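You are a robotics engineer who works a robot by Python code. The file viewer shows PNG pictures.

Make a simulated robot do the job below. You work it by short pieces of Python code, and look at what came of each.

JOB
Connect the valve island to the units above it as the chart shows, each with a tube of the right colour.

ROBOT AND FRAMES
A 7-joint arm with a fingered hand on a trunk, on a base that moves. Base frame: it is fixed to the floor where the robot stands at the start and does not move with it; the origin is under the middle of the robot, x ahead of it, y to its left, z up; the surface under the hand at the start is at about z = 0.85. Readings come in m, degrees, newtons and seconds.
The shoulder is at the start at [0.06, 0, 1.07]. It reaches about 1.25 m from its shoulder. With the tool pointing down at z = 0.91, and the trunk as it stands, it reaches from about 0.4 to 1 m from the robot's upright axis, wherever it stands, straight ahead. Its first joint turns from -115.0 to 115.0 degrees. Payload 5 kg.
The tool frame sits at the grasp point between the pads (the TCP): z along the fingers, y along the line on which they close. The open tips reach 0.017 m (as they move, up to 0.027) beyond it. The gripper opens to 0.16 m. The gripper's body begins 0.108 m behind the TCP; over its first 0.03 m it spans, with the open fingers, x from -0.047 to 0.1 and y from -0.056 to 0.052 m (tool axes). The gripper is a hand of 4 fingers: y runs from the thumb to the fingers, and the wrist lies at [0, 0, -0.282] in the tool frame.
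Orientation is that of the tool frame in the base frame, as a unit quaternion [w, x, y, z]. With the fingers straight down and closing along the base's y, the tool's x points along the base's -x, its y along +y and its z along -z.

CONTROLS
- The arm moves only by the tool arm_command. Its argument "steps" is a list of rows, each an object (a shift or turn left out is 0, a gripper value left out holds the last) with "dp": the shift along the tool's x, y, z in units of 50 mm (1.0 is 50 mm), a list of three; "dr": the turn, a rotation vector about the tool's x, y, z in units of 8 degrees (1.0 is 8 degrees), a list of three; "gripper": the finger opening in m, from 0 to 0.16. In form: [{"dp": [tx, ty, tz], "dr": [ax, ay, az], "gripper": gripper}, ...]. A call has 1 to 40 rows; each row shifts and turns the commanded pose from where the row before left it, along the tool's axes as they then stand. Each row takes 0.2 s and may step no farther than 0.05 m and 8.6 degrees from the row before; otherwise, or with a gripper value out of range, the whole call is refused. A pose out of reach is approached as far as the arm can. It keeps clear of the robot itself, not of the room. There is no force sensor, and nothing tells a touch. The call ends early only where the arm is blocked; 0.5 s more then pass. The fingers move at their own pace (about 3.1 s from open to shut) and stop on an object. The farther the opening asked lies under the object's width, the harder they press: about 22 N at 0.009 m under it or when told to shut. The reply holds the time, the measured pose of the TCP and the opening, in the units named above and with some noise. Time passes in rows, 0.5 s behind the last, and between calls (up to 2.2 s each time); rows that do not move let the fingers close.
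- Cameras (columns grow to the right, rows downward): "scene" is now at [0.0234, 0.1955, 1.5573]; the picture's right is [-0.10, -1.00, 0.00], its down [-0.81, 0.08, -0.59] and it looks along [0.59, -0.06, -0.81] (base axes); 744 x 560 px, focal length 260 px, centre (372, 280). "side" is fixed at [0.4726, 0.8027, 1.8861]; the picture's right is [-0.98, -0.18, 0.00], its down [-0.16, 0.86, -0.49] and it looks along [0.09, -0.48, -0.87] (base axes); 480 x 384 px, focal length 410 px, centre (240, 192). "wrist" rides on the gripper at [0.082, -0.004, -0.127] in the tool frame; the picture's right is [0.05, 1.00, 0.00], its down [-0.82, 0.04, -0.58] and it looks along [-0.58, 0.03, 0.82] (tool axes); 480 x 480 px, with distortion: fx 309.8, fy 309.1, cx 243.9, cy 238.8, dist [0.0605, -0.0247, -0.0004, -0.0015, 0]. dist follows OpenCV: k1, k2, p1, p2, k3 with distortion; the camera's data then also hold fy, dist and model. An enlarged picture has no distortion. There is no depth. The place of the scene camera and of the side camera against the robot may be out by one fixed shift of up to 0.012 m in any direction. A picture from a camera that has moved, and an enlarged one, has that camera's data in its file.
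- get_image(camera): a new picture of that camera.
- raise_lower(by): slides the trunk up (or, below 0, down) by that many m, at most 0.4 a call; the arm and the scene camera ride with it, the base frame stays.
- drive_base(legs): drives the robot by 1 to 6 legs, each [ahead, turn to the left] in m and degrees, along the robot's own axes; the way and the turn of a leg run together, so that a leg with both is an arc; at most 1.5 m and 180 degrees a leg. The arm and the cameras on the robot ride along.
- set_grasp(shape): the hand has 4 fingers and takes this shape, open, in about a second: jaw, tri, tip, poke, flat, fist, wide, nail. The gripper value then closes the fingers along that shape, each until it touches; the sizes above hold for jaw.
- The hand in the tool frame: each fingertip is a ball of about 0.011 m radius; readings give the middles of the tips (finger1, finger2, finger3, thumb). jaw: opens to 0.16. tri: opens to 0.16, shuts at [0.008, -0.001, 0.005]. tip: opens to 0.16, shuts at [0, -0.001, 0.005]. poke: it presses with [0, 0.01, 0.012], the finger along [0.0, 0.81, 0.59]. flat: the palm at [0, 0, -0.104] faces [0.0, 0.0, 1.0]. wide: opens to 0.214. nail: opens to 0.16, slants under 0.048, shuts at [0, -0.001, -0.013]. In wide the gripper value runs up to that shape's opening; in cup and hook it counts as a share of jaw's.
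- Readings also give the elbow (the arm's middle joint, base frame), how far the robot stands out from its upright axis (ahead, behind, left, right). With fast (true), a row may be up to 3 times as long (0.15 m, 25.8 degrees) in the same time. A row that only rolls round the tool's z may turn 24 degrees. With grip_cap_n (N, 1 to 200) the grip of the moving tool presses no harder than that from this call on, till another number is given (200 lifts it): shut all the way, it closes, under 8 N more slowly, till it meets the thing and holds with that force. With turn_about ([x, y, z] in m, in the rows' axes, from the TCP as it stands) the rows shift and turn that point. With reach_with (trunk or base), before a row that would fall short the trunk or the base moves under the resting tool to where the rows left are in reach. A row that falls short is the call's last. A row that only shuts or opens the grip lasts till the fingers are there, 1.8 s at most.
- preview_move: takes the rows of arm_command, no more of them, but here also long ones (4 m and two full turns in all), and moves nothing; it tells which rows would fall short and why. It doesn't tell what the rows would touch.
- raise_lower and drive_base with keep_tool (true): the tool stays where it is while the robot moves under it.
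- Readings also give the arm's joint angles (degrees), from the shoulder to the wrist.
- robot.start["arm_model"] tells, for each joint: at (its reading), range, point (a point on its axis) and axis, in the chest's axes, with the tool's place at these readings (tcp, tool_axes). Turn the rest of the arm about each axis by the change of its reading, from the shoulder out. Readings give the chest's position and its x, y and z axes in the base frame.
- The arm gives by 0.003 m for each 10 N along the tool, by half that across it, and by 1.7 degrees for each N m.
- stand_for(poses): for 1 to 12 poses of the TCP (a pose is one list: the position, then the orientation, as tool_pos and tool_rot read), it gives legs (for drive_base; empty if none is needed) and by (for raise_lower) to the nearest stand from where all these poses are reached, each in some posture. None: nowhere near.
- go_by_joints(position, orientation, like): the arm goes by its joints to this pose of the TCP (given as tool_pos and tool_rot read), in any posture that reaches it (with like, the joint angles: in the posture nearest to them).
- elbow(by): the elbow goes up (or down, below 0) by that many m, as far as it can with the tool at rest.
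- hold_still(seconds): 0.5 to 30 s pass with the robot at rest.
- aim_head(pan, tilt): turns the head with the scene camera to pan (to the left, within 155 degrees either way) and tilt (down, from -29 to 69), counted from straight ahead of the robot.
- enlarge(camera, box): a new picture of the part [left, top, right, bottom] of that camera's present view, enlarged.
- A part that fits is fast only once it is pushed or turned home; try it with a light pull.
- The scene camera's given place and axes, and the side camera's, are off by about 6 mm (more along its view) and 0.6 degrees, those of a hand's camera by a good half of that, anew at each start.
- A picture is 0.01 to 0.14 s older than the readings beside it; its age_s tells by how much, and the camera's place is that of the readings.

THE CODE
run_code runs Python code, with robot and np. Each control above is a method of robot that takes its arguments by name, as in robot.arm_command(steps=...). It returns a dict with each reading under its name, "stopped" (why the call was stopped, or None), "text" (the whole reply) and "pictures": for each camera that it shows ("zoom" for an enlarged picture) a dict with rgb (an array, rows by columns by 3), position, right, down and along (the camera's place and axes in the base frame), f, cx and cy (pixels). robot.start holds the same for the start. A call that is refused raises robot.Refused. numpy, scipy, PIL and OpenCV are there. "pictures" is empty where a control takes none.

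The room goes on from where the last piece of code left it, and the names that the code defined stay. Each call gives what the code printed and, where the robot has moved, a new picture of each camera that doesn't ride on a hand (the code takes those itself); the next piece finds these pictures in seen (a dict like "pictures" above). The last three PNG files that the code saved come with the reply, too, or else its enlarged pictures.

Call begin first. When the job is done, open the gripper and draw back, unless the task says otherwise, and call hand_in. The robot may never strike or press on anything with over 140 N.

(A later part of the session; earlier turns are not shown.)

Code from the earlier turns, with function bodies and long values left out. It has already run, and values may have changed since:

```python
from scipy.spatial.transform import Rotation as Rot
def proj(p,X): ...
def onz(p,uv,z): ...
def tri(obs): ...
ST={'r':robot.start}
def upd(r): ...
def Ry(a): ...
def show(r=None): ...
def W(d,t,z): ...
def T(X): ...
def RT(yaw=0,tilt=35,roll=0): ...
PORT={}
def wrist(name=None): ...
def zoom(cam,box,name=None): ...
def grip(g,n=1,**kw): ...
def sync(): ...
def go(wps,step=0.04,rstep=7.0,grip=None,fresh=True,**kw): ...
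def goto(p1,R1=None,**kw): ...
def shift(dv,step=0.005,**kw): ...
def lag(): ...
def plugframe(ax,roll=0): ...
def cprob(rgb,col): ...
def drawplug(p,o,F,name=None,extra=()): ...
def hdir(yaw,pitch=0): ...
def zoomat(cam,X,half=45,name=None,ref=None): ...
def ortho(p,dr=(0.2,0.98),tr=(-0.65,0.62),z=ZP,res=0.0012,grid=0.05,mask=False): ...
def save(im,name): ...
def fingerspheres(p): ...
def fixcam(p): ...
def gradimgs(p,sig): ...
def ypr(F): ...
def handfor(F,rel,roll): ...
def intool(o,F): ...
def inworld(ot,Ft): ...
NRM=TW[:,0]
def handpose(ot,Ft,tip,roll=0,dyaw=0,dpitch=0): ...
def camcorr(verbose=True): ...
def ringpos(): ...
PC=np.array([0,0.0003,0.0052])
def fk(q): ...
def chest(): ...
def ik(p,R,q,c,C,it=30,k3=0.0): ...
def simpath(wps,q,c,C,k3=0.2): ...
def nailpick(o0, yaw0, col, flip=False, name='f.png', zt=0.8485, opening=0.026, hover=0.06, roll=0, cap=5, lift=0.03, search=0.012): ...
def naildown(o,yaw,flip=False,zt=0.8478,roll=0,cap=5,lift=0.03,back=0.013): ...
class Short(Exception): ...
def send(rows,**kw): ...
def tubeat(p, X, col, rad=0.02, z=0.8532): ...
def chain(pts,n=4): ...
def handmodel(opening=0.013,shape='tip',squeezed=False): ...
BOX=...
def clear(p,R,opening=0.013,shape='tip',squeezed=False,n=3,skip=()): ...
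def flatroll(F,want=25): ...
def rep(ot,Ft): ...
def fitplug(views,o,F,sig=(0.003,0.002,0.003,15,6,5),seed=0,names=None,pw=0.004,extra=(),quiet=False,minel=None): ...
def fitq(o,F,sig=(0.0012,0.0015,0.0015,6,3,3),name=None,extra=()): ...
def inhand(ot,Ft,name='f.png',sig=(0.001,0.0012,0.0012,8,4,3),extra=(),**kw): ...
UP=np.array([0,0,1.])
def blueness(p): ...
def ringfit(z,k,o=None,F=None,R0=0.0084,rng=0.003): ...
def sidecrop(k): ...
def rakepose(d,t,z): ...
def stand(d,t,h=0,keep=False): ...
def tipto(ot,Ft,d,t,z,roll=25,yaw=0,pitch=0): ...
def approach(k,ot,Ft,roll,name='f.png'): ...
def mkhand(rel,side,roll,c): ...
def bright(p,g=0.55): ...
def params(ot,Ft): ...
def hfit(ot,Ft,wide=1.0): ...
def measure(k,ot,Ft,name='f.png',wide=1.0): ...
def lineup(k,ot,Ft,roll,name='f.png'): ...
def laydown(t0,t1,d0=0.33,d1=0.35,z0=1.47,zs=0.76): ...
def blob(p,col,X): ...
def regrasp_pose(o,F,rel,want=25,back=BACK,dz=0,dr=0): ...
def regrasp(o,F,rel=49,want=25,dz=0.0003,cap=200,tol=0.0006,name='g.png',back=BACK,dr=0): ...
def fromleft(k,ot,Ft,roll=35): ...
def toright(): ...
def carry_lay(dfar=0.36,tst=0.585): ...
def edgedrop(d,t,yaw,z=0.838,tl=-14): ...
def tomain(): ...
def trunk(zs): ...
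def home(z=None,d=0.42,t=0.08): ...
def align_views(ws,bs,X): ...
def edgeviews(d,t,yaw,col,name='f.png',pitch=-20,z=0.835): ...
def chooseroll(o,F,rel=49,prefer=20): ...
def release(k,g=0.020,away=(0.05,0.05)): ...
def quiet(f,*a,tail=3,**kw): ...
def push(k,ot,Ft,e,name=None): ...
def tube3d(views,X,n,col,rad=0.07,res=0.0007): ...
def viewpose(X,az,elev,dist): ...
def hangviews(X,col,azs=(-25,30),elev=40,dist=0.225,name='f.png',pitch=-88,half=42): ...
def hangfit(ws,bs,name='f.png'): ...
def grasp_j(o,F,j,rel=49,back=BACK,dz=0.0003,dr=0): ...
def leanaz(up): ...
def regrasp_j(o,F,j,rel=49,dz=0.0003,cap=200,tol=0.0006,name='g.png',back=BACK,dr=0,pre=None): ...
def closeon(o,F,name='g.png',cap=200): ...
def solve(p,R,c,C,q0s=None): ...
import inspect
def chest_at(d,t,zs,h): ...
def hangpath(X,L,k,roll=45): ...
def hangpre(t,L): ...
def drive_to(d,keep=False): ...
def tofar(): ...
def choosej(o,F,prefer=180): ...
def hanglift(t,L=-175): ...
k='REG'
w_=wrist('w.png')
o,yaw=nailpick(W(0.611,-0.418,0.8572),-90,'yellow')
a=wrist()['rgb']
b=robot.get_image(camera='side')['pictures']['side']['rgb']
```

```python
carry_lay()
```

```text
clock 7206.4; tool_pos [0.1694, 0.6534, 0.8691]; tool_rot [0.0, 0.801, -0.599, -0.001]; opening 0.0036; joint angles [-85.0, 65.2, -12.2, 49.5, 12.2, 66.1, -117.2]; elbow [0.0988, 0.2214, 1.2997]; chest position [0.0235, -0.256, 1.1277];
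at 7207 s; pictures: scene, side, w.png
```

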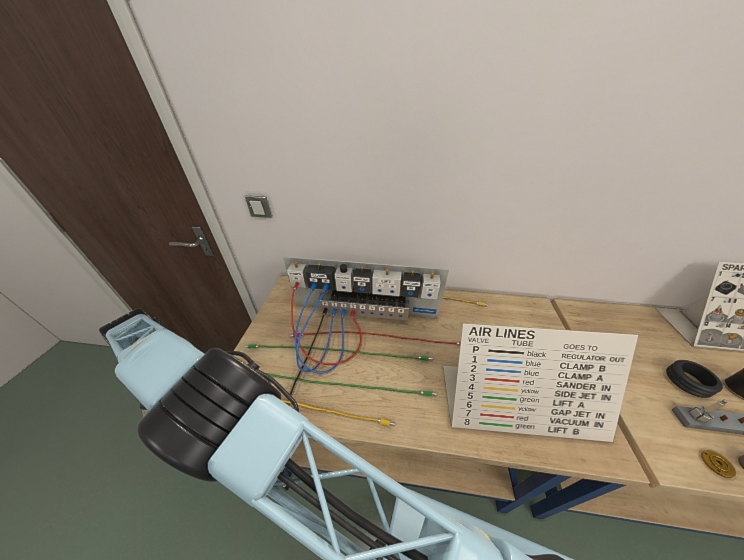

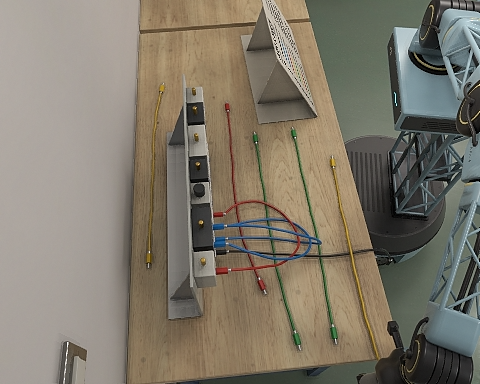

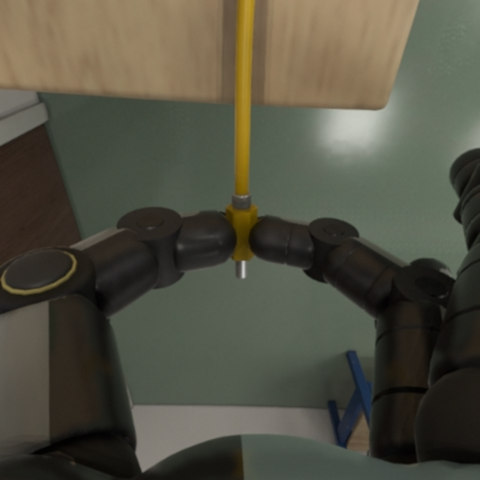

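```python
def tomain():
    go([(W(0.38,0.5,1.1),RT(70,0)),(W(0.44,0.0,1.35),RT(0,0))])
    stand(-0.24,0.08,0);upd(robot.aim_head(pan=0,tilt=28))
    home(1.53);upd(robot.set_grasp(shape='tip'));grip(0.03,1);trunk(0.74)
edgedrop(0.35,0.583,90,z=0.843,tl=-7)
tomain()
go([(W(0.40,0.30,1.12),RT(25,10)),(W(0.38,0.52,1.0),RT(70,10))])
o,F=edgeviews(0.35,0.583,91,'yellow');want,dr=chooseroll(o,F)
```

```text
dropped at edge, opening was 0.0033
[[0.0, -48.01], [-0.38, 0.0], [0.0, 59.92]]
stand [-0.2434  0.0807  1.128 ] 0.4 None tool [0.1768 0.4297 1.3514]
clock 7231.8; tool_pos [0.3804, 0.195, 1.5317]; tool_rot [0.086, -0.142, 0.986, 0.011]; opening 0.0335; joint angles [0.9, 10.8, 0.7, 59.3, -0.2, 99.9, -90.1]; elbow [-0.0693, 0.0657, 1.6075]; chest position [-0.2565, 0.0094, 1.1276]; 
trunk 0.7404
clock 7247.2; tool_pos [0.1978, 0.6728, 0.8841]; tool_rot [0.002, 0.714, -0.608, -0.346]; opening 0.0329; joint angles [-6.7, 34.5, 35.9, 70.7, 21.5, 78.1, -139.6]; elbow [0.0785, 0.173, 1.1332]; chest position [-0.2563, 0.01, 0.7406]; 
blob [0.354  0.5832 0.8348] [0.0015 0.0015]
fit [0.354  0.5925 0.8288] [ 89.2 -24.6  -3.9] score 0.355
roll choice (10, -4, 22, (7.9, 'thumb', 'table'))
at 7247 s; pictures: scene, side, f.png
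```

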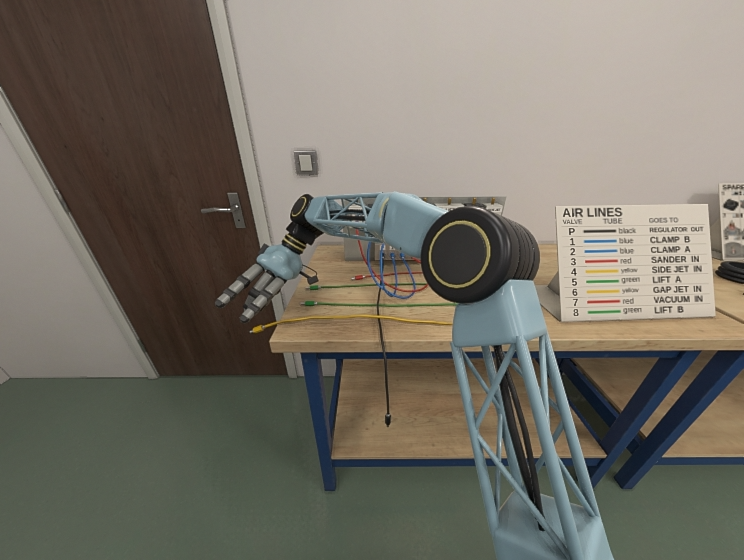

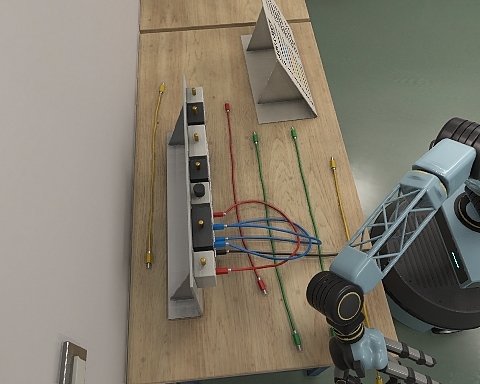

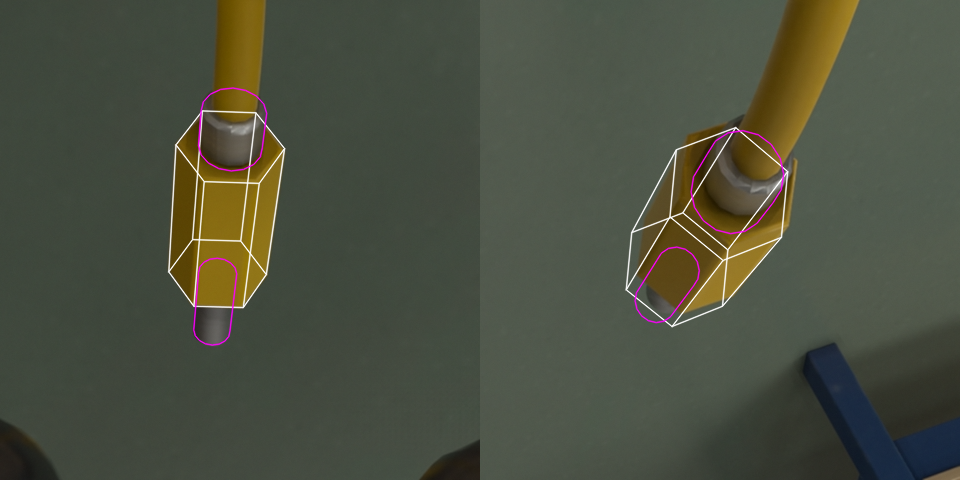

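```python
def refit2(ws,o,F,name='f.png'):
    for it in range(2):
        bs=[]
        for w_ in ws:
            oi,Fi=fitplug([w_],o,F,sig=(0.002,0.002,0.002,6,4,4),pw=0.002,quiet=True);bs.append(proj(w_,oi-Fi[:,0]*0.013))
        X,e=tri(list(zip(ws,bs)));wa=align_views(ws,bs,X)
        o,F=fitplug(wa,X+F[:,0]*0.013,F,sig=(0.001,0.001,0.001,8,4,4),pw=0.002,quiet=True)
    save(np.hstack([drawplug(bright(w_,0.75),o,F) for w_ in wa]),name);print('refit',T(o),ypr(F),np.round(e,4),'%.2f'%ST['score']);return o,F
def edgeviews(d,t,yaw,col,name='f.png',pitch=-22,z=0.835):
    X=W(d,t,z);a=hdir(yaw);l=np.cross(UP,a)
    goto(X+[0,0,0.08],RT(yaw,3),grip=0.034);w1=zoomat('wrist',X,50)
    b1=blob(w1,col,X)
    if b1 is not None: X=onz(w1,b1,z)
    goto(X+[0,0,0.05]-l*0.025+a*0.005,RT(yaw,33,25));w2=zoomat('wrist',X,55)
    b2=blob(w2,col,X);ws=[w1,w2];ST['ws']=ws
    if b1 is not None and b2 is not None:
        X,e=tri([(w1,b1),(w2,b2)]);print('blob',T(X),np.round(e,4));ws=align_views(ws,[b1,b2],X)
    o,F=fitplug(ws,X+hdir(yaw,pitch)*0.013,plugframe(hdir(yaw,pitch)),sig=(0.003,0.003,0.003,25,10,8),pw=0.002)
    return refit2(ST['ws'],o,F,name)
o,F=edgeviews(0.354,0.583,90,'yellow');want,dr=chooseroll(o,F)
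save(np.hstack([np.repeat((cprob(w_['rgb'],'yellow')*255).astype(np.uint8)[...,None],3,2) for w_ in ST['ws']])[::2,::2],'m.png')
```

```text
blob [0.3538 0.5841 0.8358] [0.0015 0.0015]
fit [0.3537 0.5931 0.8291] [ 89.4 -25.8  -4. ] score 0.355
refit [0.3529 0.5929 0.8293] [ 89.5 -24.   -1.8] [0.0005 0.0005] 0.48
roll choice (10, -4, 24, (6.1, 'thumb', 'table'))
at 7250 s; pictures: scene, side, f.png, m.png
```

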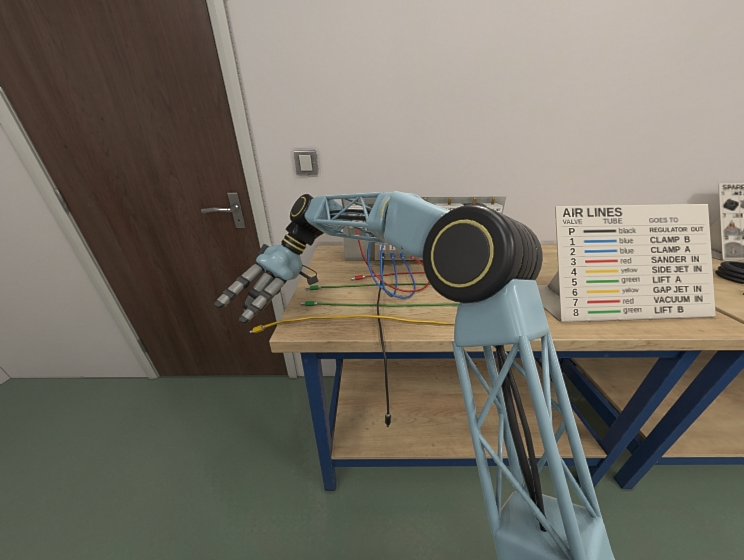

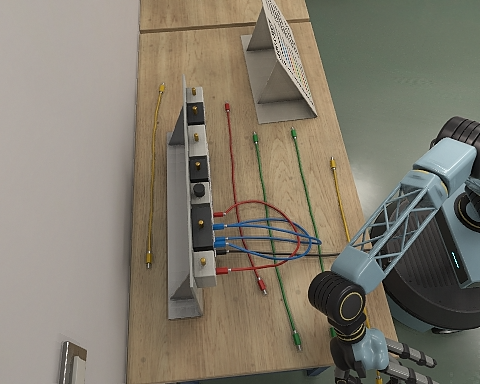

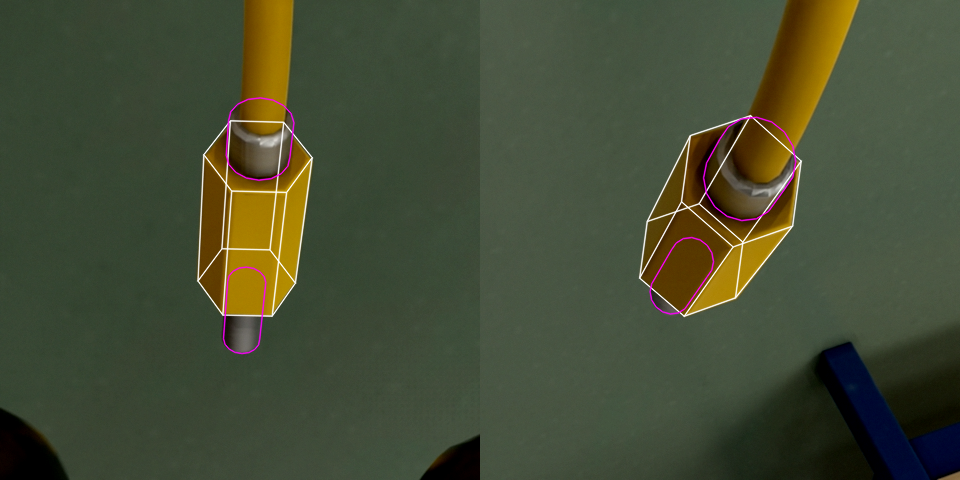

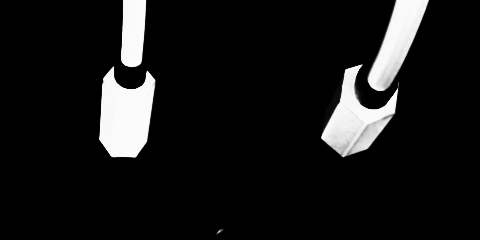

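```python
ot,Ft=regrasp(o,F,want=want,dr=dr)
def fromleft2(k,ot,Ft,tt,roll=35):
    t=T(PORT[k])[1]
    p,R=ST['cmd'];go([(p+W(0,0,0.05),R)],fresh=False,step=0.015)
    wps=[tipto(ot,Ft,0.38,0.55,1.0,20,75,-8),tipto(ot,Ft,0.39,0.42,1.15,20,50,0),tipto(ot,Ft,0.39,tt+0.1,1.2,20,20,0),tipto(ot,Ft,0.41,tt,1.2,20,0,0),tipto(ot,Ft,0.56,tt,1.15,25,0,0),tipto(ot,Ft,0.62,t-0.05,1.05,30,0),tipto(ot,Ft,0.655,t-0.05,0.935,roll,0)]
    print([(int(q[0]),int(q[5]),int(q[6]),m,float(e)) for q,m,e in simpath(wps,ST['r']['joint angles'],*chest(),k3=0)],min(clear(p,R,squeezed=True,n=1) for p,R in wps))
    go(wps[:4],step=0.03,rstep=6);a=robot.get_image(camera='side')['pictures']['side']['rgb'];upd(robot.hold_still(seconds=1.5));upd(robot.elbow(by=0.05));sync()
    go(wps[4:],step=0.025,rstep=6);show();save(np.hstack([wrist()['rgb'],np.pad(a,((0,96),(0,0),(0,0)))]),'w.png')
k='4';fromleft2(k,ot,Ft,0.16)
```

```text
[(6.4, 'thumb', 'table'), (41.8, 'finger', 'table'), (55.7, 'idleR', 'table')]
  centre err axial 1.3 side -0.5 up -1.7 [ 89.1 -23.5  -1.4] lag [ 1.1 -0.1  1.8] fit 0.67
  centre err axial 0.4 side -0.9 up 0.3 [ 89.  -23.4  -1.5] lag [-2.1 -0.7  0.9] fit 0.66
closed 0.0083
in hand t=7257 op 0.0083: rel 47.2 side -2.7 roll -32 pinch at [-19.4  -0.9  -0.2] tip [-22.7  -0.3  29.4]
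[(4, 71, -137, 71, 0.0), (18, 70, -129, 70, 0.0), (27, 66, -112, 66, 0.0), (34, 59, -98, 59, 0.0), (33, 48, -93, 48, 0.0), (39, 44, -112, 44, 0.0), (40, 34, -125, 34, 0.0)] [(58.9, 'idleF', 'units')]
clock 7262.1; tool_pos [0.2642, 0.3802, 1.1849]; tool_rot [0.301, -0.309, 0.847, 0.312]; opening 0.0083; joint angles [21.7, -11.0, 21.4, 90.3, 44.3, 66.8, -118.7]; elbow [-0.2525, 0.0456, 1.2414]; chest position [-0.2562, 0.0099, 0.7406]; 
Traceback (most recent call last):
  File "code138", line 9, in <module>
    k='4';fromleft2(k,ot,Ft,0.16)
          ~~~~~~~~~^^^^^^^^^^^^^^
  File "code138", line 7, in fromleft2
    go(wps[:4],step=0.03,rstep=6);a=robot.get_image(camera='side')['pictures']['side']['rgb'];upd(robot.hold_still(seconds=1.5));upd(robot.elbow(by=0.05));sync()
    ~~^^^^^^^^^^^^^^^^^^^^^^^^^^^
  File "code21", line 8, in go
    r=send(rows,**kw);p,R=wps[-1]
  File "code44", line 7, in send
    sync();show();raise Short(str(r['stopped'])+' | '+' '.join(l for l in r['text'].split('\n') if 'reach' in l or 'block' in l))
                  ^^^^^^^^^^^^^^^^^^^^^^^^^^^^^^^^^^^^^^^^^^^^^^^^^^^^^^^^^^^^^^^^^^^^^^^^^^^^^^^^^^^^^^^^^^^^^^^^^^^^^^^^^^^^^^^
Short: None | out of reach, approached as far as the arm can: row 17 (row 17: the arm would meet the robot's body; short by 0.025 m and 5.0 degrees)
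at 7262 s; pictures: scene, side, g.png
```

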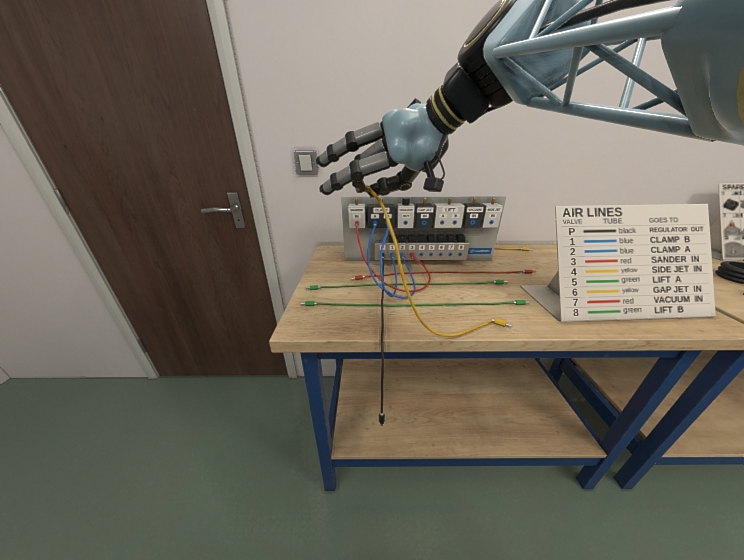

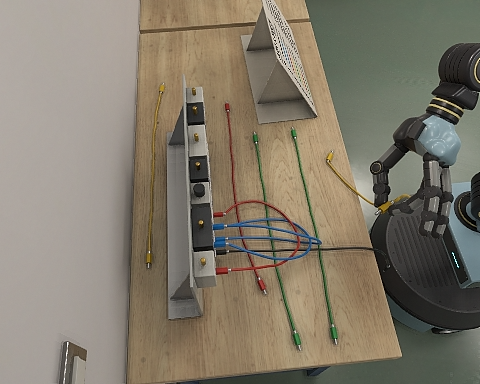

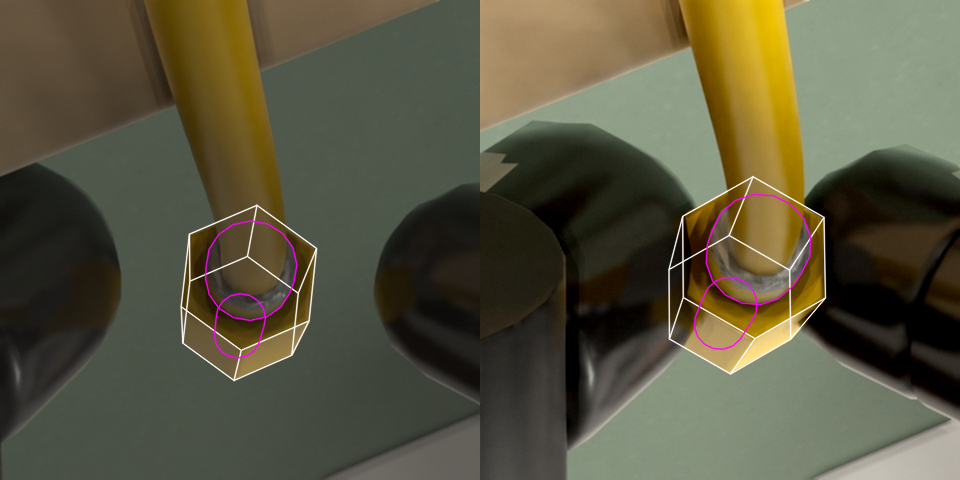

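```python
upd(robot.elbow(by=0.05));sync();drive_to(-0.46,True);show()
go([tipto(ot,Ft,0.40,0.12,1.22,15,5,0)],step=0.025,rstep=5);show()
upd(robot.raise_lower(by=0.2));sync();a=robot.get_image(camera='scene')['pictures']['scene']['rgb']
go([tipto(ot,Ft,0.33,0.16,1.40,15,0,0)],step=0.015,rstep=5);upd(robot.hold_still(seconds=2));show()
r=upd(robot.raise_lower(by=-0.2));sync();show()
save(a,'w.png')
```

```text
base [-0.457  0.079  0.741] None
clock 7268.9; tool_pos [0.2667, 0.3797, 1.184]; tool_rot [0.304, -0.308, 0.845, 0.313]; opening 0.0082; joint angles [13.0, 17.2, 24.7, 60.2, 26.9, 64.4, -108.2]; elbow [-0.2205, -0.0038, 1.2066]; chest position [-0.461, -0.052, 0.741]; 
clock 7271.2; tool_pos [0.3152, 0.212, 1.2248]; tool_rot [0.368, -0.137, 0.898, 0.199]; opening 0.008; joint angles [16.5, 11.2, 15.9, 61.1, 16.0, 62.2, -94.5]; elbow [-0.2668, -0.0211, 1.2228]; chest position [-0.461, -0.0519, 0.741]; 
clock 7278.6; tool_pos [0.2374, 0.2332, 1.4026]; tool_rot [0.375, -0.096, 0.903, 0.184]; opening 0.008; joint angles [14.5, 0.2, 16.4, 76.6, 12.7, 55.2, -86.4]; elbow [-0.3608, -0.0205, 1.4397]; chest position [-0.4607, -0.0518, 0.9413]; 
clock 7281.9; tool_pos [0.2367, 0.2325, 1.2039]; tool_rot [0.375, -0.098, 0.903, 0.184]; opening 0.008; joint angles [12.6, 0.2, 14.5, 76.9, 12.7, 55.0, -86.5]; elbow [-0.3605, -0.0235, 1.2432]; chest position [-0.4605, -0.0519, 0.7423];
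at 7282 s; pictures: scene, side, w.png
```

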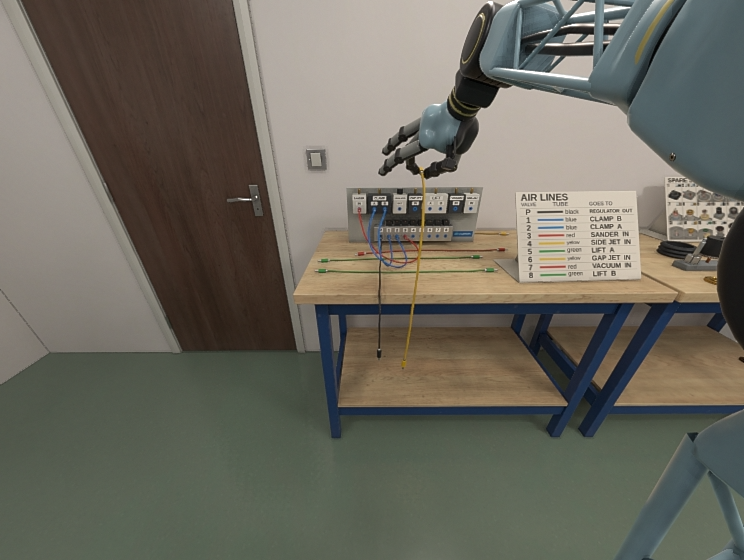

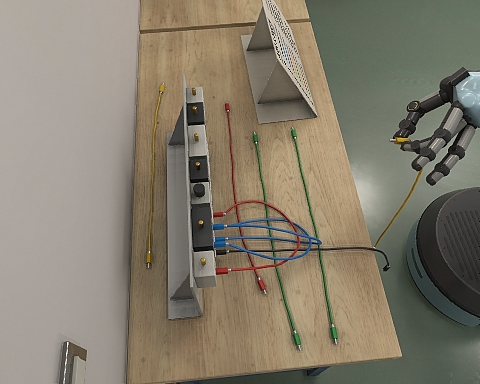

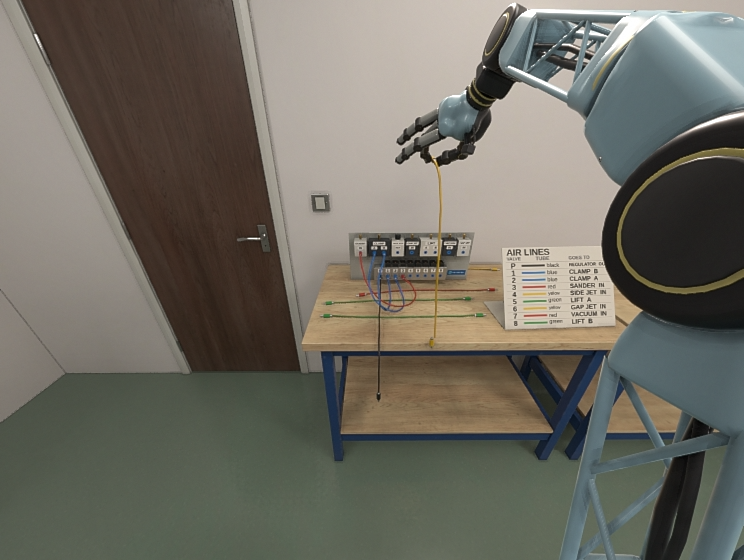

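```python
def toport(k,ot,Ft,tt,roll=35):
    t=T(PORT[k])[1]
    upd(robot.hold_still(seconds=3))
    go([tipto(ot,Ft,0.50,tt,1.13,20,0,0)],step=0.02);upd(robot.elbow(by=0.05));sync();drive_to(-0.25,True)
    wps=[tipto(ot,Ft,0.58,tt-0.01,1.10,25,0,0),tipto(ot,Ft,0.63,t-0.04,1.03,30,0),tipto(ot,Ft,0.655,t-0.04,0.935,roll,0),tipto(ot,Ft,0.675,t-0.012,0.908,roll,0)]
    print([(int(q[0]),int(q[5]),int(q[6]),m,float(e)) for q,m,e in simpath(wps,ST['r']['joint angles'],*chest(),k3=0)],min(clear(p,R,squeezed=True,n=1) for p,R in wps))
    go(wps,step=0.02,rstep=5);show();wrist('w.png')
toport(k,ot,Ft,0.16)
ot,Ft,e=lineup(k,ot,Ft,35)
```

```text
base [-0.251  0.081  0.742] None
[(16, 43, -97, 43, 0.0), (22, 43, -115, 42, 0.0), (25, 37, -129, 37, 0.0), (23, 33, -130, 33, 0.0)] [(34.0, 'thumb', 'table')]
clock 7300.5; tool_pos [0.589, 0.2611, 0.9092]; tool_rot [0.343, -0.025, 0.876, 0.338]; opening 0.0075; joint angles [23.8, 18.4, 16.4, 95.6, 59.9, 32.7, -129.6]; elbow [-0.0096, 0.0142, 1.1985]; chest position [-0.2637, 0.0077, 0.7423]; 
clear [(1.3, 'idleF', 'coils'), (7.4, 'thumb', 'island')] [(-1.3, 'idleF', 'units')]
 tip [-10.2  -2.2   0.6] yp [-0.3 -1.6] ring [0. 0.] 32 -0.02 lag [-0.3 -2.1  0.4] fit 0.36 rel 42.2 side -1.6 up 1.7
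 tip [-2.3  0.3 -0.7] yp [-0.6 -0.8] ring [0. 0.] 33 0.04 lag [ 1.  -1.5 -0.7] fit 0.35 rel 41.3 side -1.3 up 1.7
 tip [-2.7  0.1 -0.2] yp [-0.6 -0.5] ring [0. 0.] 33 0.07 lag [ 0.5 -1.4 -0.8] fit 0.34 rel 41.2 side -1.3 up 1.7
at 7306 s; pictures: scene, side, w.png, f.png
```

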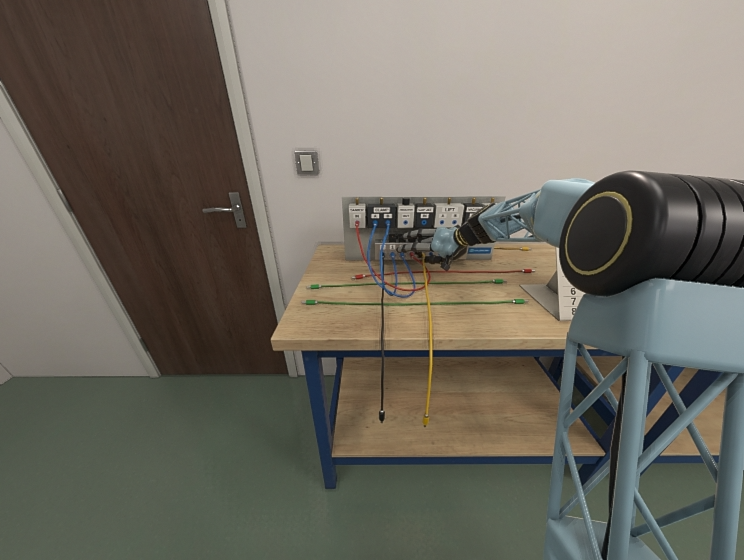

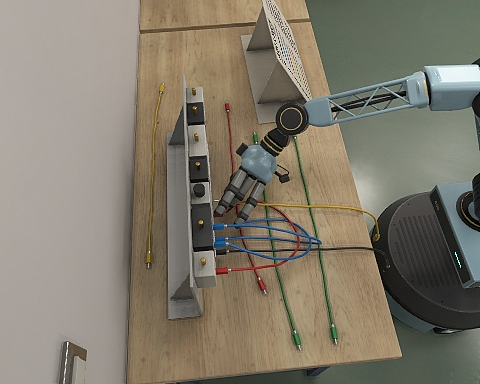

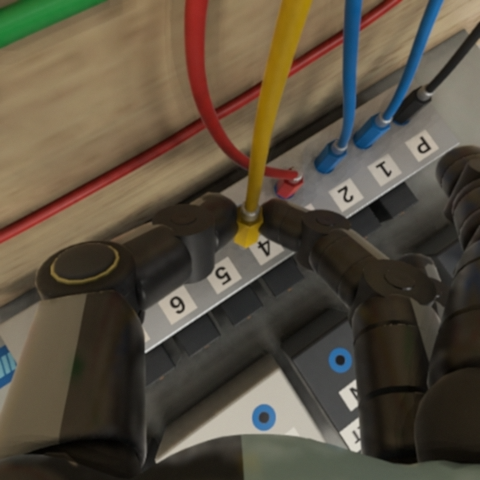

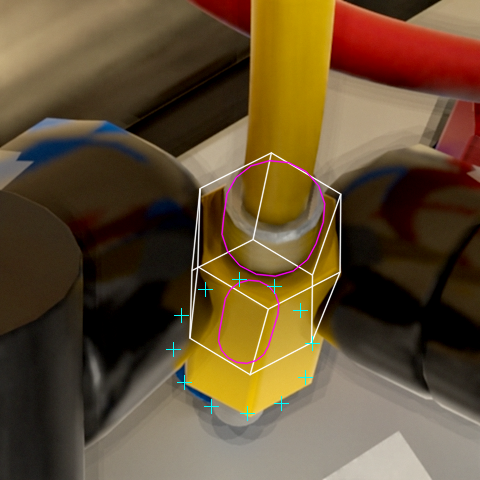

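```python
shift(W(-0.012,0,0))
def widefit(ot,Ft,name='f.png',rels=(15,22,29,36,43,50,57)):
    z=zoom('wrist',[194,170,294,270]);A=ST['anchor'];res=[]
    for rel in rels:
        o,F=inworld(*mkhand(rel,A[1],A[2],A[3]))
        o,F=fitplug([z],o,F,sig=(0.0007,0.001,0.001,4,3,4),quiet=True,minel=0.011);res.append((ST['score'],rel,o,F))
    res.sort(key=lambda x:-x[0]);print([(round(s,2),r_) for s,r_,_,_ in res]);_,_,o,F=res[0];ot,Ft=intool(o,F);rep(ot,Ft);drawplug(bright(z,0.7),o,F,name);return ot,Ft
ot,Ft=widefit(ot,Ft)
for roll in (30,35,40,45,50):
  for dp in (0,8):
    p,R=handpose(ot,Ft,PORT[k]+NRM*0.004,roll,0,dp);print(roll,dp,clear(p,R,squeezed=True,n=2))
```

```text
[(np.float64(0.64), 29), (np.float64(0.63), 36), (np.float64(0.56), 22), (np.float64(0.41), 15), (np.float64(0.39), 57), (np.float64(0.35), 50), (np.float64(0.32), 43)]
in hand t=7307 op 0.0074: rel 30.9 side -1.8 roll -35 pinch at [-19.4  -0.4   0. ] tip [-28.5  -0.3  22.3]
30 0 [(4.1, 'idleF', 'coils'), (9.5, 'idleF', 'island')]
30 8 [(12.1, 'idleF', 'island'), (12.5, 'idleF', 'coils')]
35 0 [(5.0, 'idleF', 'coils'), (15.4, 'idleF', 'island')]
35 8 [(13.6, 'idleF', 'coils'), (14.8, 'thumb', 'island')]
40 0 [(7.7, 'idleF', 'coils'), (14.1, 'idleF', 'units')]
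40 8 [(14.6, 'thumb', 'island'), (14.8, 'thumb', 'table')]
45 0 [(10.9, 'idleF', 'units'), (11.0, 'idleF', 'coils')]
45 8 [(13.6, 'thumb', 'table'), (14.4, 'thumb', 'island')]
50 0 [(8.4, 'idleF', 'units'), (14.5, 'idleF', 'coils')]
50 8 [(12.5, 'thumb', 'table'), (14.3, 'thumb', 'island')]
at 7307 s; pictures: scene, side, f.png
```

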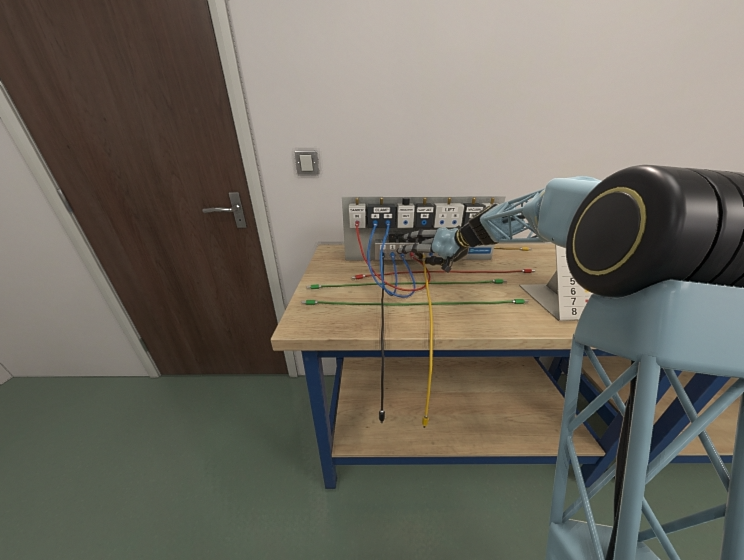

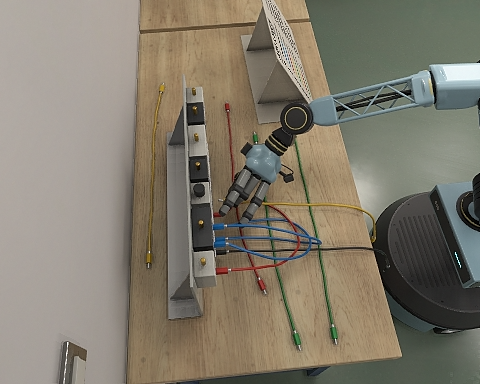

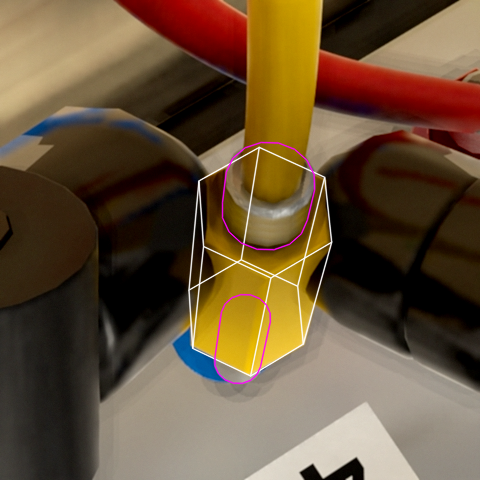

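```python
ST['anchor']=params(ot,Ft);pa=params(ot,Ft)
for rel in (31,36,41,46):
  o2,F2=mkhand(rel,pa[1],pa[2],pa[3])
  for roll in (35,40,43,46,50):
    p,R=handpose(o2,F2,PORT[k]+NRM*0.0155,roll,0,0);print(rel,roll,clear(p,R,squeezed=True,n=2),clear(p,R,0.02,n=1))
print(ST['r']['fingertips'])
```

```text
31 35 [(-4.5, 'idleF', 'coils'), (5.1, 'thumb', 'island')] [(-4.2, 'idleF', 'units')]
31 40 [(0.6, 'idleF', 'coils'), (5.1, 'thumb', 'island')] [(-5.6, 'idleF', 'units')]
31 43 [(3.6, 'idleF', 'coils'), (4.2, 'idleF', 'units')] [(-5.6, 'idleF', 'units')]
31 46 [(3.1, 'idleF', 'units'), (5.1, 'thumb', 'island')] [(-5.6, 'idleF', 'units')]
31 50 [(1.9, 'idleF', 'units'), (5.1, 'thumb', 'island')] [(-5.6, 'idleF', 'units')]
36 35 [(-2.2, 'idleF', 'coils'), (5.2, 'thumb', 'island')] [(-2.1, 'idleF', 'units')]
36 40 [(2.6, 'idleF', 'coils'), (5.2, 'thumb', 'island')] [(-2.7, 'idleF', 'units')]
36 43 [(5.2, 'thumb', 'island'), (5.5, 'idleF', 'coils')] [(-2.7, 'idleF', 'units')]
36 46 [(5.0, 'idleF', 'units'), (5.2, 'thumb', 'island')] [(-2.7, 'idleF', 'units')]
36 50 [(2.6, 'idleF', 'units'), (5.2, 'thumb', 'island')] [(-2.7, 'idleF', 'units')]
41 35 [(0.1, 'idleF', 'coils'), (5.3, 'thumb', 'island')] [(0.5, 'idleF', 'units')]
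41 40 [(4.7, 'idleF', 'coils'), (5.3, 'thumb', 'island')] [(0.2, 'idleF', 'units')]
41 43 [(5.3, 'thumb', 'island'), (6.8, 'finger', 'island')] [(0.2, 'idleF', 'units')]
41 46 [(5.3, 'thumb', 'island'), (5.5, 'idleF', 'units')] [(0.2, 'idleF', 'units')]
41 50 [(3.4, 'idleF', 'units'), (5.3, 'thumb', 'island')] [(0.2, 'idleF', 'units')]
46 35 [(2.4, 'idleF', 'coils'), (5.4, 'thumb', 'island')] [(3.4, 'idleF', 'units')]
46 40 [(5.4, 'thumb', 'island'), (6.3, 'finger', 'island')] [(3.2, 'idleF', 'units')]
46 43 [(5.4, 'thumb', 'island'), (6.3, 'finger', 'island')] [(3.2, 'idleF', 'units')]
46 46 [(5.4, 'thumb', 'island'), (6.3, 'finger', 'island')] [(3.2, 'idleF', 'units')]
46 50 [(4.1, 'idleF', 'units'), (5.4, 'thumb', 'island')] [(3.2, 'idleF', 'units')]
[[0.0295, 0.0941, 0.0047], [0.0006, 0.0134, 0.0057], [-0.0298, 0.0935, 0.0049], [0.0002, -0.0152, 0.0045]]
at 7307 s; pictures: none, as the robot has not moved
```

```python
ot,Ft,e=lineup(k,ot,Ft,42);show()
```

```text
clear [(2.8, 'idleF', 'coils'), (3.5, 'idleF', 'units')] [(-6.9, 'idleF', 'units')]
 tip [-9.4 -1.5  1.6] yp [-0.4 -1.4] ring [ 0.5 -0.2] 48 0.51 lag [ 0.6 -0.8  1.3] fit 0.66 rel 30.3 side -1.7 up 0.1
 tip [-2.8  0.9  1.2] yp [-0.5 -1.2] ring [ 0.4 -0.4] 50 0.51 lag [1.4 0.  2.2] fit 0.68 rel 30.3 side -1.7 up 0.0
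 tip [-4.  -0.5  0.2] yp [-0.5 -1.2] ring [ 0.5 -1.4] 49 0.5 lag [ 0.2 -0.5  1. ] fit 0.67 rel 30.2 side -1.7 up 0.0
clock 7312.0; tool_pos [0.6137, 0.2795, 0.8971]; tool_rot [0.189, -0.041, 0.905, 0.378]; opening 0.0077; joint angles [19.9, 29.3, 11.9, 76.3, 45.5, 55.6, -109.5]; elbow [0.074, 0.0183, 1.16]; chest position [-0.2636, 0.0077, 0.7422];
at 7312 s; pictures: scene, side, f.png
```

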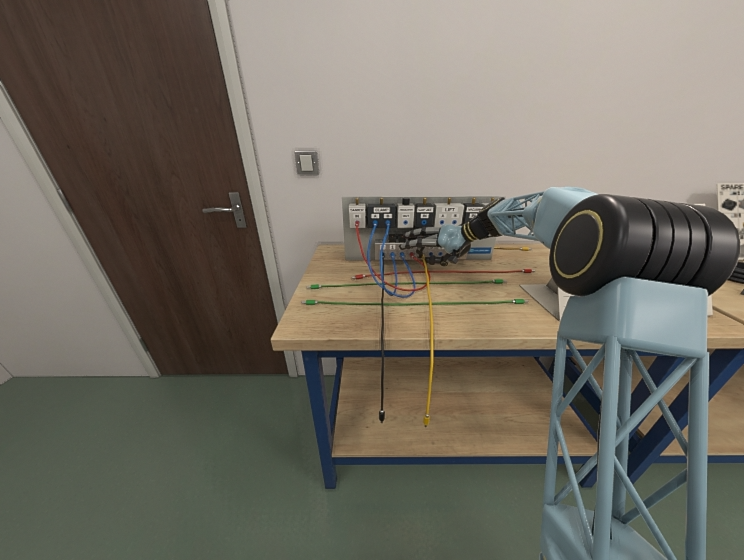

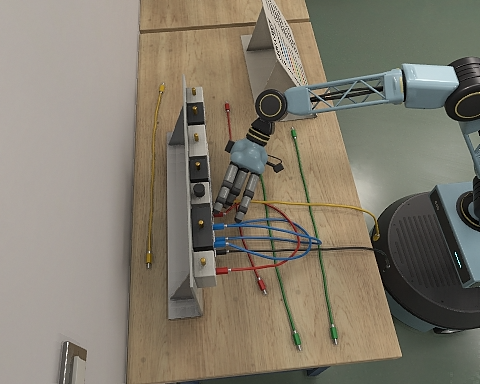

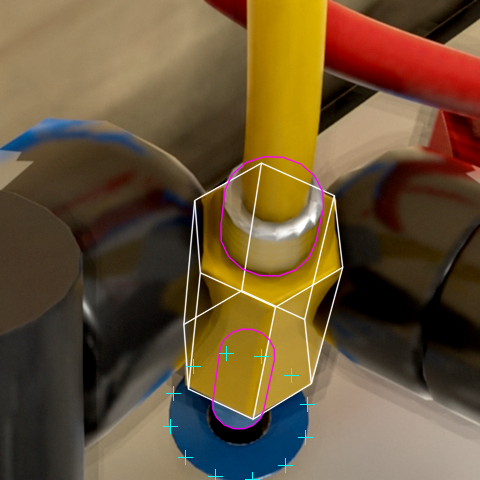

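```python
def enter_turn(k,ot,Ft,e,target=46,name='f.png'):
    l0=lag()[0][0]
    shift(W(0.004-e[0],-e[1]*0.5,-e[2]*0.5),step=0.002);ot,Ft,e=measure(k,ot,Ft,name)
    if e[0]<0.0018 and lag()[0][0]-l0<-2.2 or np.hypot(e[1],e[2])>0.0018:
        print('NOT IN');shift(W(-0.007,0,0));return ot,Ft,e,False
    shift(W(0.0075-e[0],0,0),step=0.002);ot,Ft,e=measure(k,ot,Ft,name)
    for i in range(8):
        rel=params(ot,Ft)[0];dl=min(4.0,target-rel)
        if dl<1: break
        o,F=inworld(ot,Ft);p,R=ST['cmd'];R2=R@Ry(dl);go([(p+R@PC-R2@PC,R2)],fresh=False,rstep=2)
        pa=params(ot,Ft);ot,Ft=mkhand(pa[0]+dl*0.7,pa[1],pa[2],pa[3]);ot,Ft,e=measure(k,ot,Ft,name)
        if abs(ypr(inworld(ot,Ft)[1])[1])>7: print('plug does not turn');break
    return ot,Ft,e,True
o2,F2=mkhand(35,pa[1],pa[2],pa[3]);o1,F1=mkhand(31,pa[1],pa[2],pa[3])
print(np.degrees(Rot.from_matrix(handpose(o1,F1,PORT[k],42)[1].T@handpose(o2,F2,PORT[k],42)[1]).as_rotvec()))
rv=np.degrees(Rot.from_matrix(handpose(o1,F1,PORT[k],42)[1].T@handpose(o2,F2,PORT[k],42)[1]).as_rotvec());assert rv[1]>3
ot,Ft,e,ok=enter_turn(k,ot,Ft,e);show()
```

```text
[ 0. -4. -0.]
Traceback (most recent call last):
  File "code144", line 16, in <module>
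    rv=np.degrees(Rot.from_matrix(handpose(o1,F1,PORT[k],42)[1].T@handpose(o2,F2,PORT[k],42)[1]).as_rotvec());assert rv[1]>3
                                                                                                                     ^^^^^^^
AssertionError
at 7312 s; pictures: none, as the robot has not moved
```

```python
exec(inspect.getsource(enter_turn).replace('R2=R@Ry(dl)','R2=R@Ry(-dl)'))
ot,Ft,e,ok=enter_turn(k,ot,Ft,e);show()
```

```text
tip [ 3.9  0.3 -0.3] yp [-0.1 -1. ] ring [-0.1 -1. ] 47 0.51 lag [ 0.1 -0.9  1. ] fit 0.67 rel 30.1 side -1.3 up 0.0
 tip [ 7.5 -0.  -0.2] yp [-0.4 -1.3] ring [-0.3 -1. ] 43 0.66 lag [ 0.1 -1.2  1.3] fit 0.64 rel 30.2 side -1.7 up 0.0
 tip [ 7.9 -0.1  0.1] yp [-0.6  0.1] ring [ 1.1 -0.3] 41 0.64 lag [0.5 0.2 1.3] fit 0.64 rel 33.0 side -0.8 up 0.1
 tip [ 8.  -0.1  0.2] yp [-1.3  1.2] ring [ 1.1 -0.2] 37 0.56 lag [0.5 0.6 1. ] fit 0.67 rel 35.8 side -0.7 up 0.1
 tip [ 7.4 -0.3  0.4] yp [-2.4  1.6] ring [ 0.1 -0.2] 34 0.57 lag [-0.1 -0.   1.1] fit 0.71 rel 38.5 side -1.3 up 0.2
 tip [ 7.3 -0.3  0.5] yp [-2.5  1.5] ring [-0.3  0.2] 29 0.58 lag [-0.2 -0.4  1.6] fit 0.71 rel 42.6 side -1.5 up 0.2
 tip [ 7.5 -0.3  0.4] yp [-3.2  2.4] ring [-0.3  0.1] 28 0.55 lag [-0.1 -0.   0.9] fit 0.71 rel 44.9 side -1.2 up 0.2
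 tip [ 8.3 -0.3  0.4] yp [-2.7  1.9] ring [ 0.1 -1. ] 25 0.58 lag [0.8 0.1 0.1] fit 0.71 rel 46.6 side -1.1 up 0.2
clock 7323.5; tool_pos [0.6236, 0.2841, 0.8952]; tool_rot [0.344, 0.028, 0.858, 0.381]; opening 0.0078; joint angles [25.5, 23.1, 21.1, 93.6, 67.6, 28.3, -131.3]; elbow [0.0259, 0.0056, 1.1879]; chest position [-0.2636, 0.0078, 0.7422];
at 7324 s; pictures: scene, side, f.png
```

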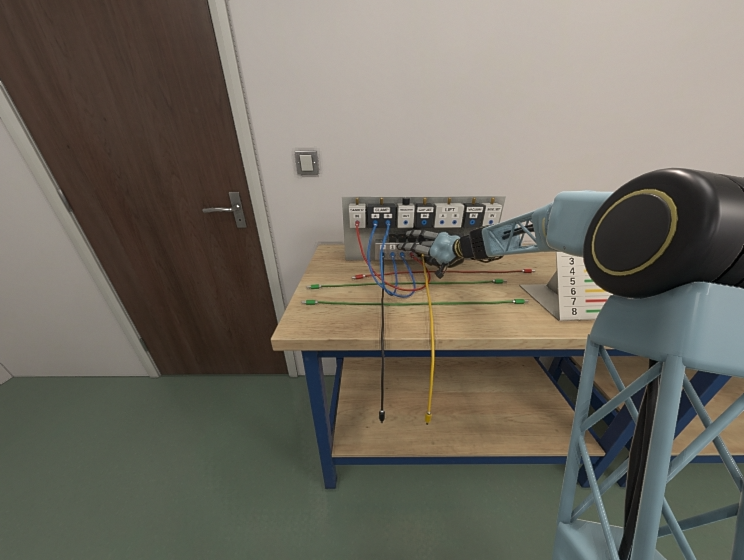

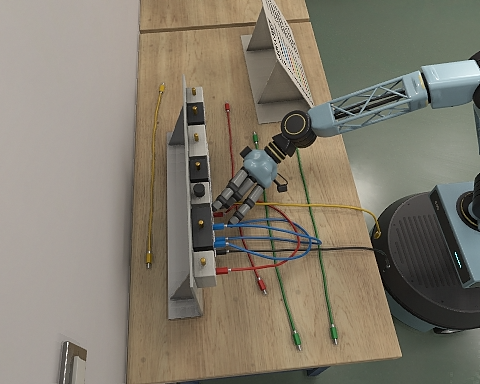

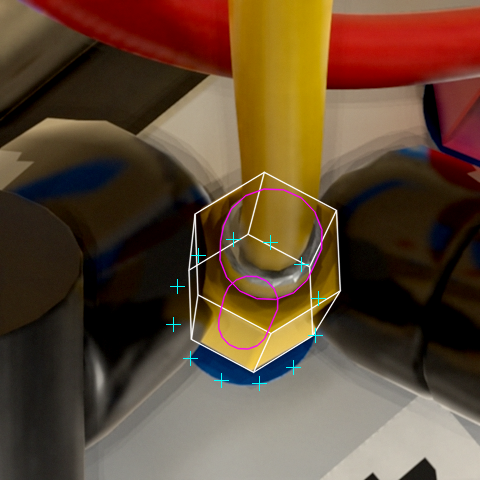

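```python
def armclear(q=None,c=None,C=None):
    if q is None: q=ST['r']['joint angles']
    if c is None: c,C=chest()
    pp,RR,pts,axs=fk(q);P=T(c+pts@C.T);out=[]
    S=[(P[3]+(P[5]-P[3])*s,0.075-0.02*s) for s in np.linspace(0,1,14)]+[(P[5],0.06),(P[6],0.05)]
    for b in ('chart','chartb','table','units'):
        B=BOX[b];lo=np.array(B[0::2]);hi=np.array(B[1::2])
        out.append((round(1000*min(np.linalg.norm(np.maximum(np.maximum(lo-x,x-hi),0))-r_ for x,r_ in S)),b))
    return sorted(out)[:2]
print(armclear())
def push2(k,ot,Ft,e,name=None):
    l0=lag()[0][0]-0.5;ok=False
    for i in range(10):
        o,F=inworld(ot,Ft);a=T(F[:,0]);lat=np.clip(a*0.03*0.6,-0.0015,0.0015);e0=e[0]
        shift(W(0.003 if e[0]<0.009 else 0.002,lat[1],lat[2]),step=0.002)
        ot,Ft,e=measure(k,ot,Ft,name);dl=lag()[0][0]-l0
        if e[0]>0.0135 and dl<-4.5 and e[0]-e0<0.001: ok=True;break
        if dl<-7.0: ok=e[0]>0.0135;break
    print('seated' if ok else 'STALLED');ST['l0']=l0
    return ot,Ft,ok
ot,Ft,ok=push2(k,ot,Ft,e,'f.png')
if ok:
    release(k,away=(0.03,0.03));print(armclear());go([(W(0.56,0.04,1.06),RT(0,35,15))],step=0.025);z=zoomat('side',PORT[k]-NRM*0.02,32,'s.png');wrist('w.png')
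```

```text
[(97, 'table'), (112, 'chart')]
 tip [ 8.5 -0.3  0.4] yp [-2.2  1.4] ring [-0.3  0.1] 25 0.58 lag [-2.   0.2  0.9] fit 0.72 rel 47.2 side -1.2 up 0.2
 tip [11.4 -0.2  0.4] yp [-1.1 -0. ] ring [-0.5 -0.7] 19 0.61 lag [-2.   0.1  0.4] fit 0.72 rel 49.1 side -1.2 up 0.2
 tip [12.7 -0.1  0.4] yp [-0.8 -0.3] ring [ 0.6 -1. ] 19 0.57 lag [-2.8  1.4  0.3] fit 0.72 rel 49.5 side -1.3 up 0.2
 tip [14.9 -0.1  0.4] yp [-0.8 -0.4] ring [ 0.4 -0.4] 17 0.57 lag [-2.5  1.6  0.9] fit 0.72 rel 49.6 side -1.4 up 0.2
 tip [15.1 -0.1  0.4] yp [-0.5 -0.4] ring [ 0.4 -0.4] 16 0.55 lag [-4.3  1.5  1.1] fit 0.74 rel 49.8 side -1.1 up 0.3
seated
pull lag 1.0 came back 0.8
[(82, 'chart'), (130, 'table')]
at 7338 s; pictures: scene, side, f.png, s.png, w.png
```

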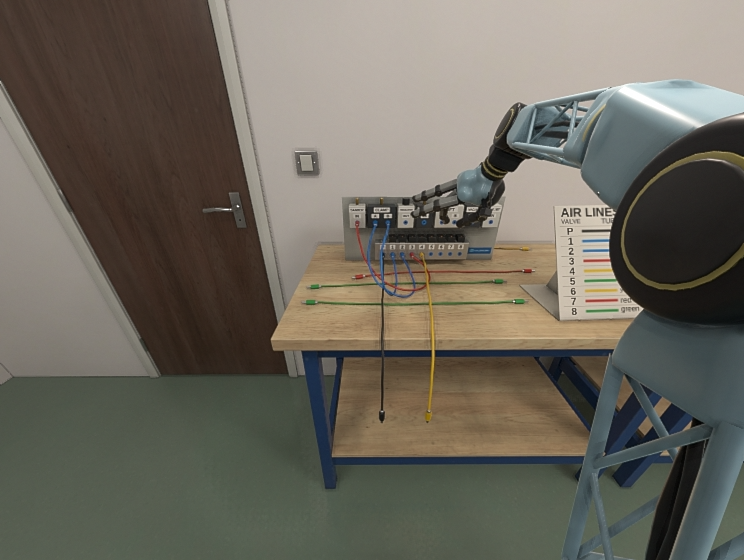

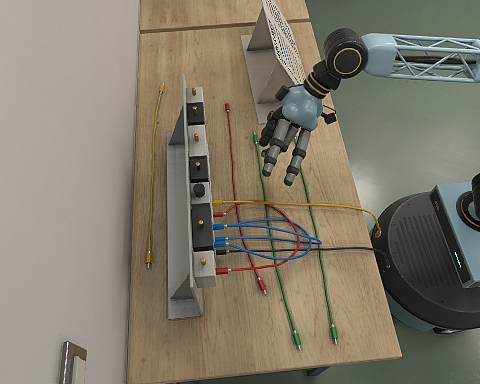

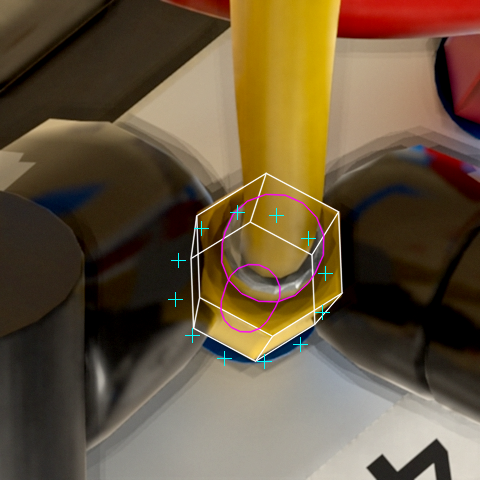

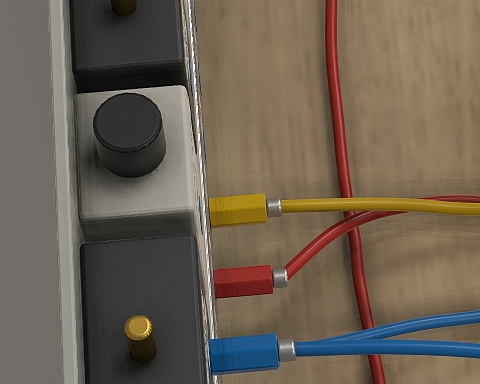

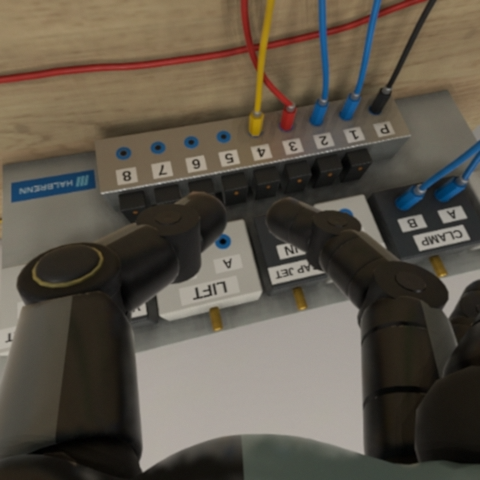

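```python
toright()
goto(W(0.58,-0.12,1.2),RT(-80,0));goto(W(0.561,-0.135,1.02),RT(-88,0));show()
print(clear(W(0.561,-0.135,0.8478),RT(-88,0),0.026,'nail',n=4,skip=('table',)))
o,yaw=nailpick(W(0.561,-0.147,0.8572),-88,'green');print(T(o),yaw);wrist('w.png')
```

```text
trunk 1.1571
[[0.0, -59.34], [0.39, 0.0], [0.0, 46.98]]
stand [-0.0518 -0.2547  1.157 ] -12.2 None tool [ 0.5513 -0.3499  1.3613]
clock 7364.6; tool_pos [0.5769, 0.0278, 1.0203]; tool_rot [0.0, 0.587, 0.81, 0.002]; opening 0.0261; joint angles [-18.1, 21.6, 9.2, 115.1, -4.7, 43.5, 15.9]; elbow [0.2841, -0.1673, 1.6079]; chest position [0.021, -0.2588, 1.1571]; 
[(26.0, 'idleR', 'island'), (39.0, 'finger', 'under'), (39.3, 'thumb', 'under'), (41.0, 'idleF', 'under')]
plug green [ 0.561  -0.1469  0.8572] yaw -88.9 score 0.9
[ 0.561  -0.1469  0.8572] -88.94527140467846
at 7366 s; pictures: scene, side, f.png, w.png
```

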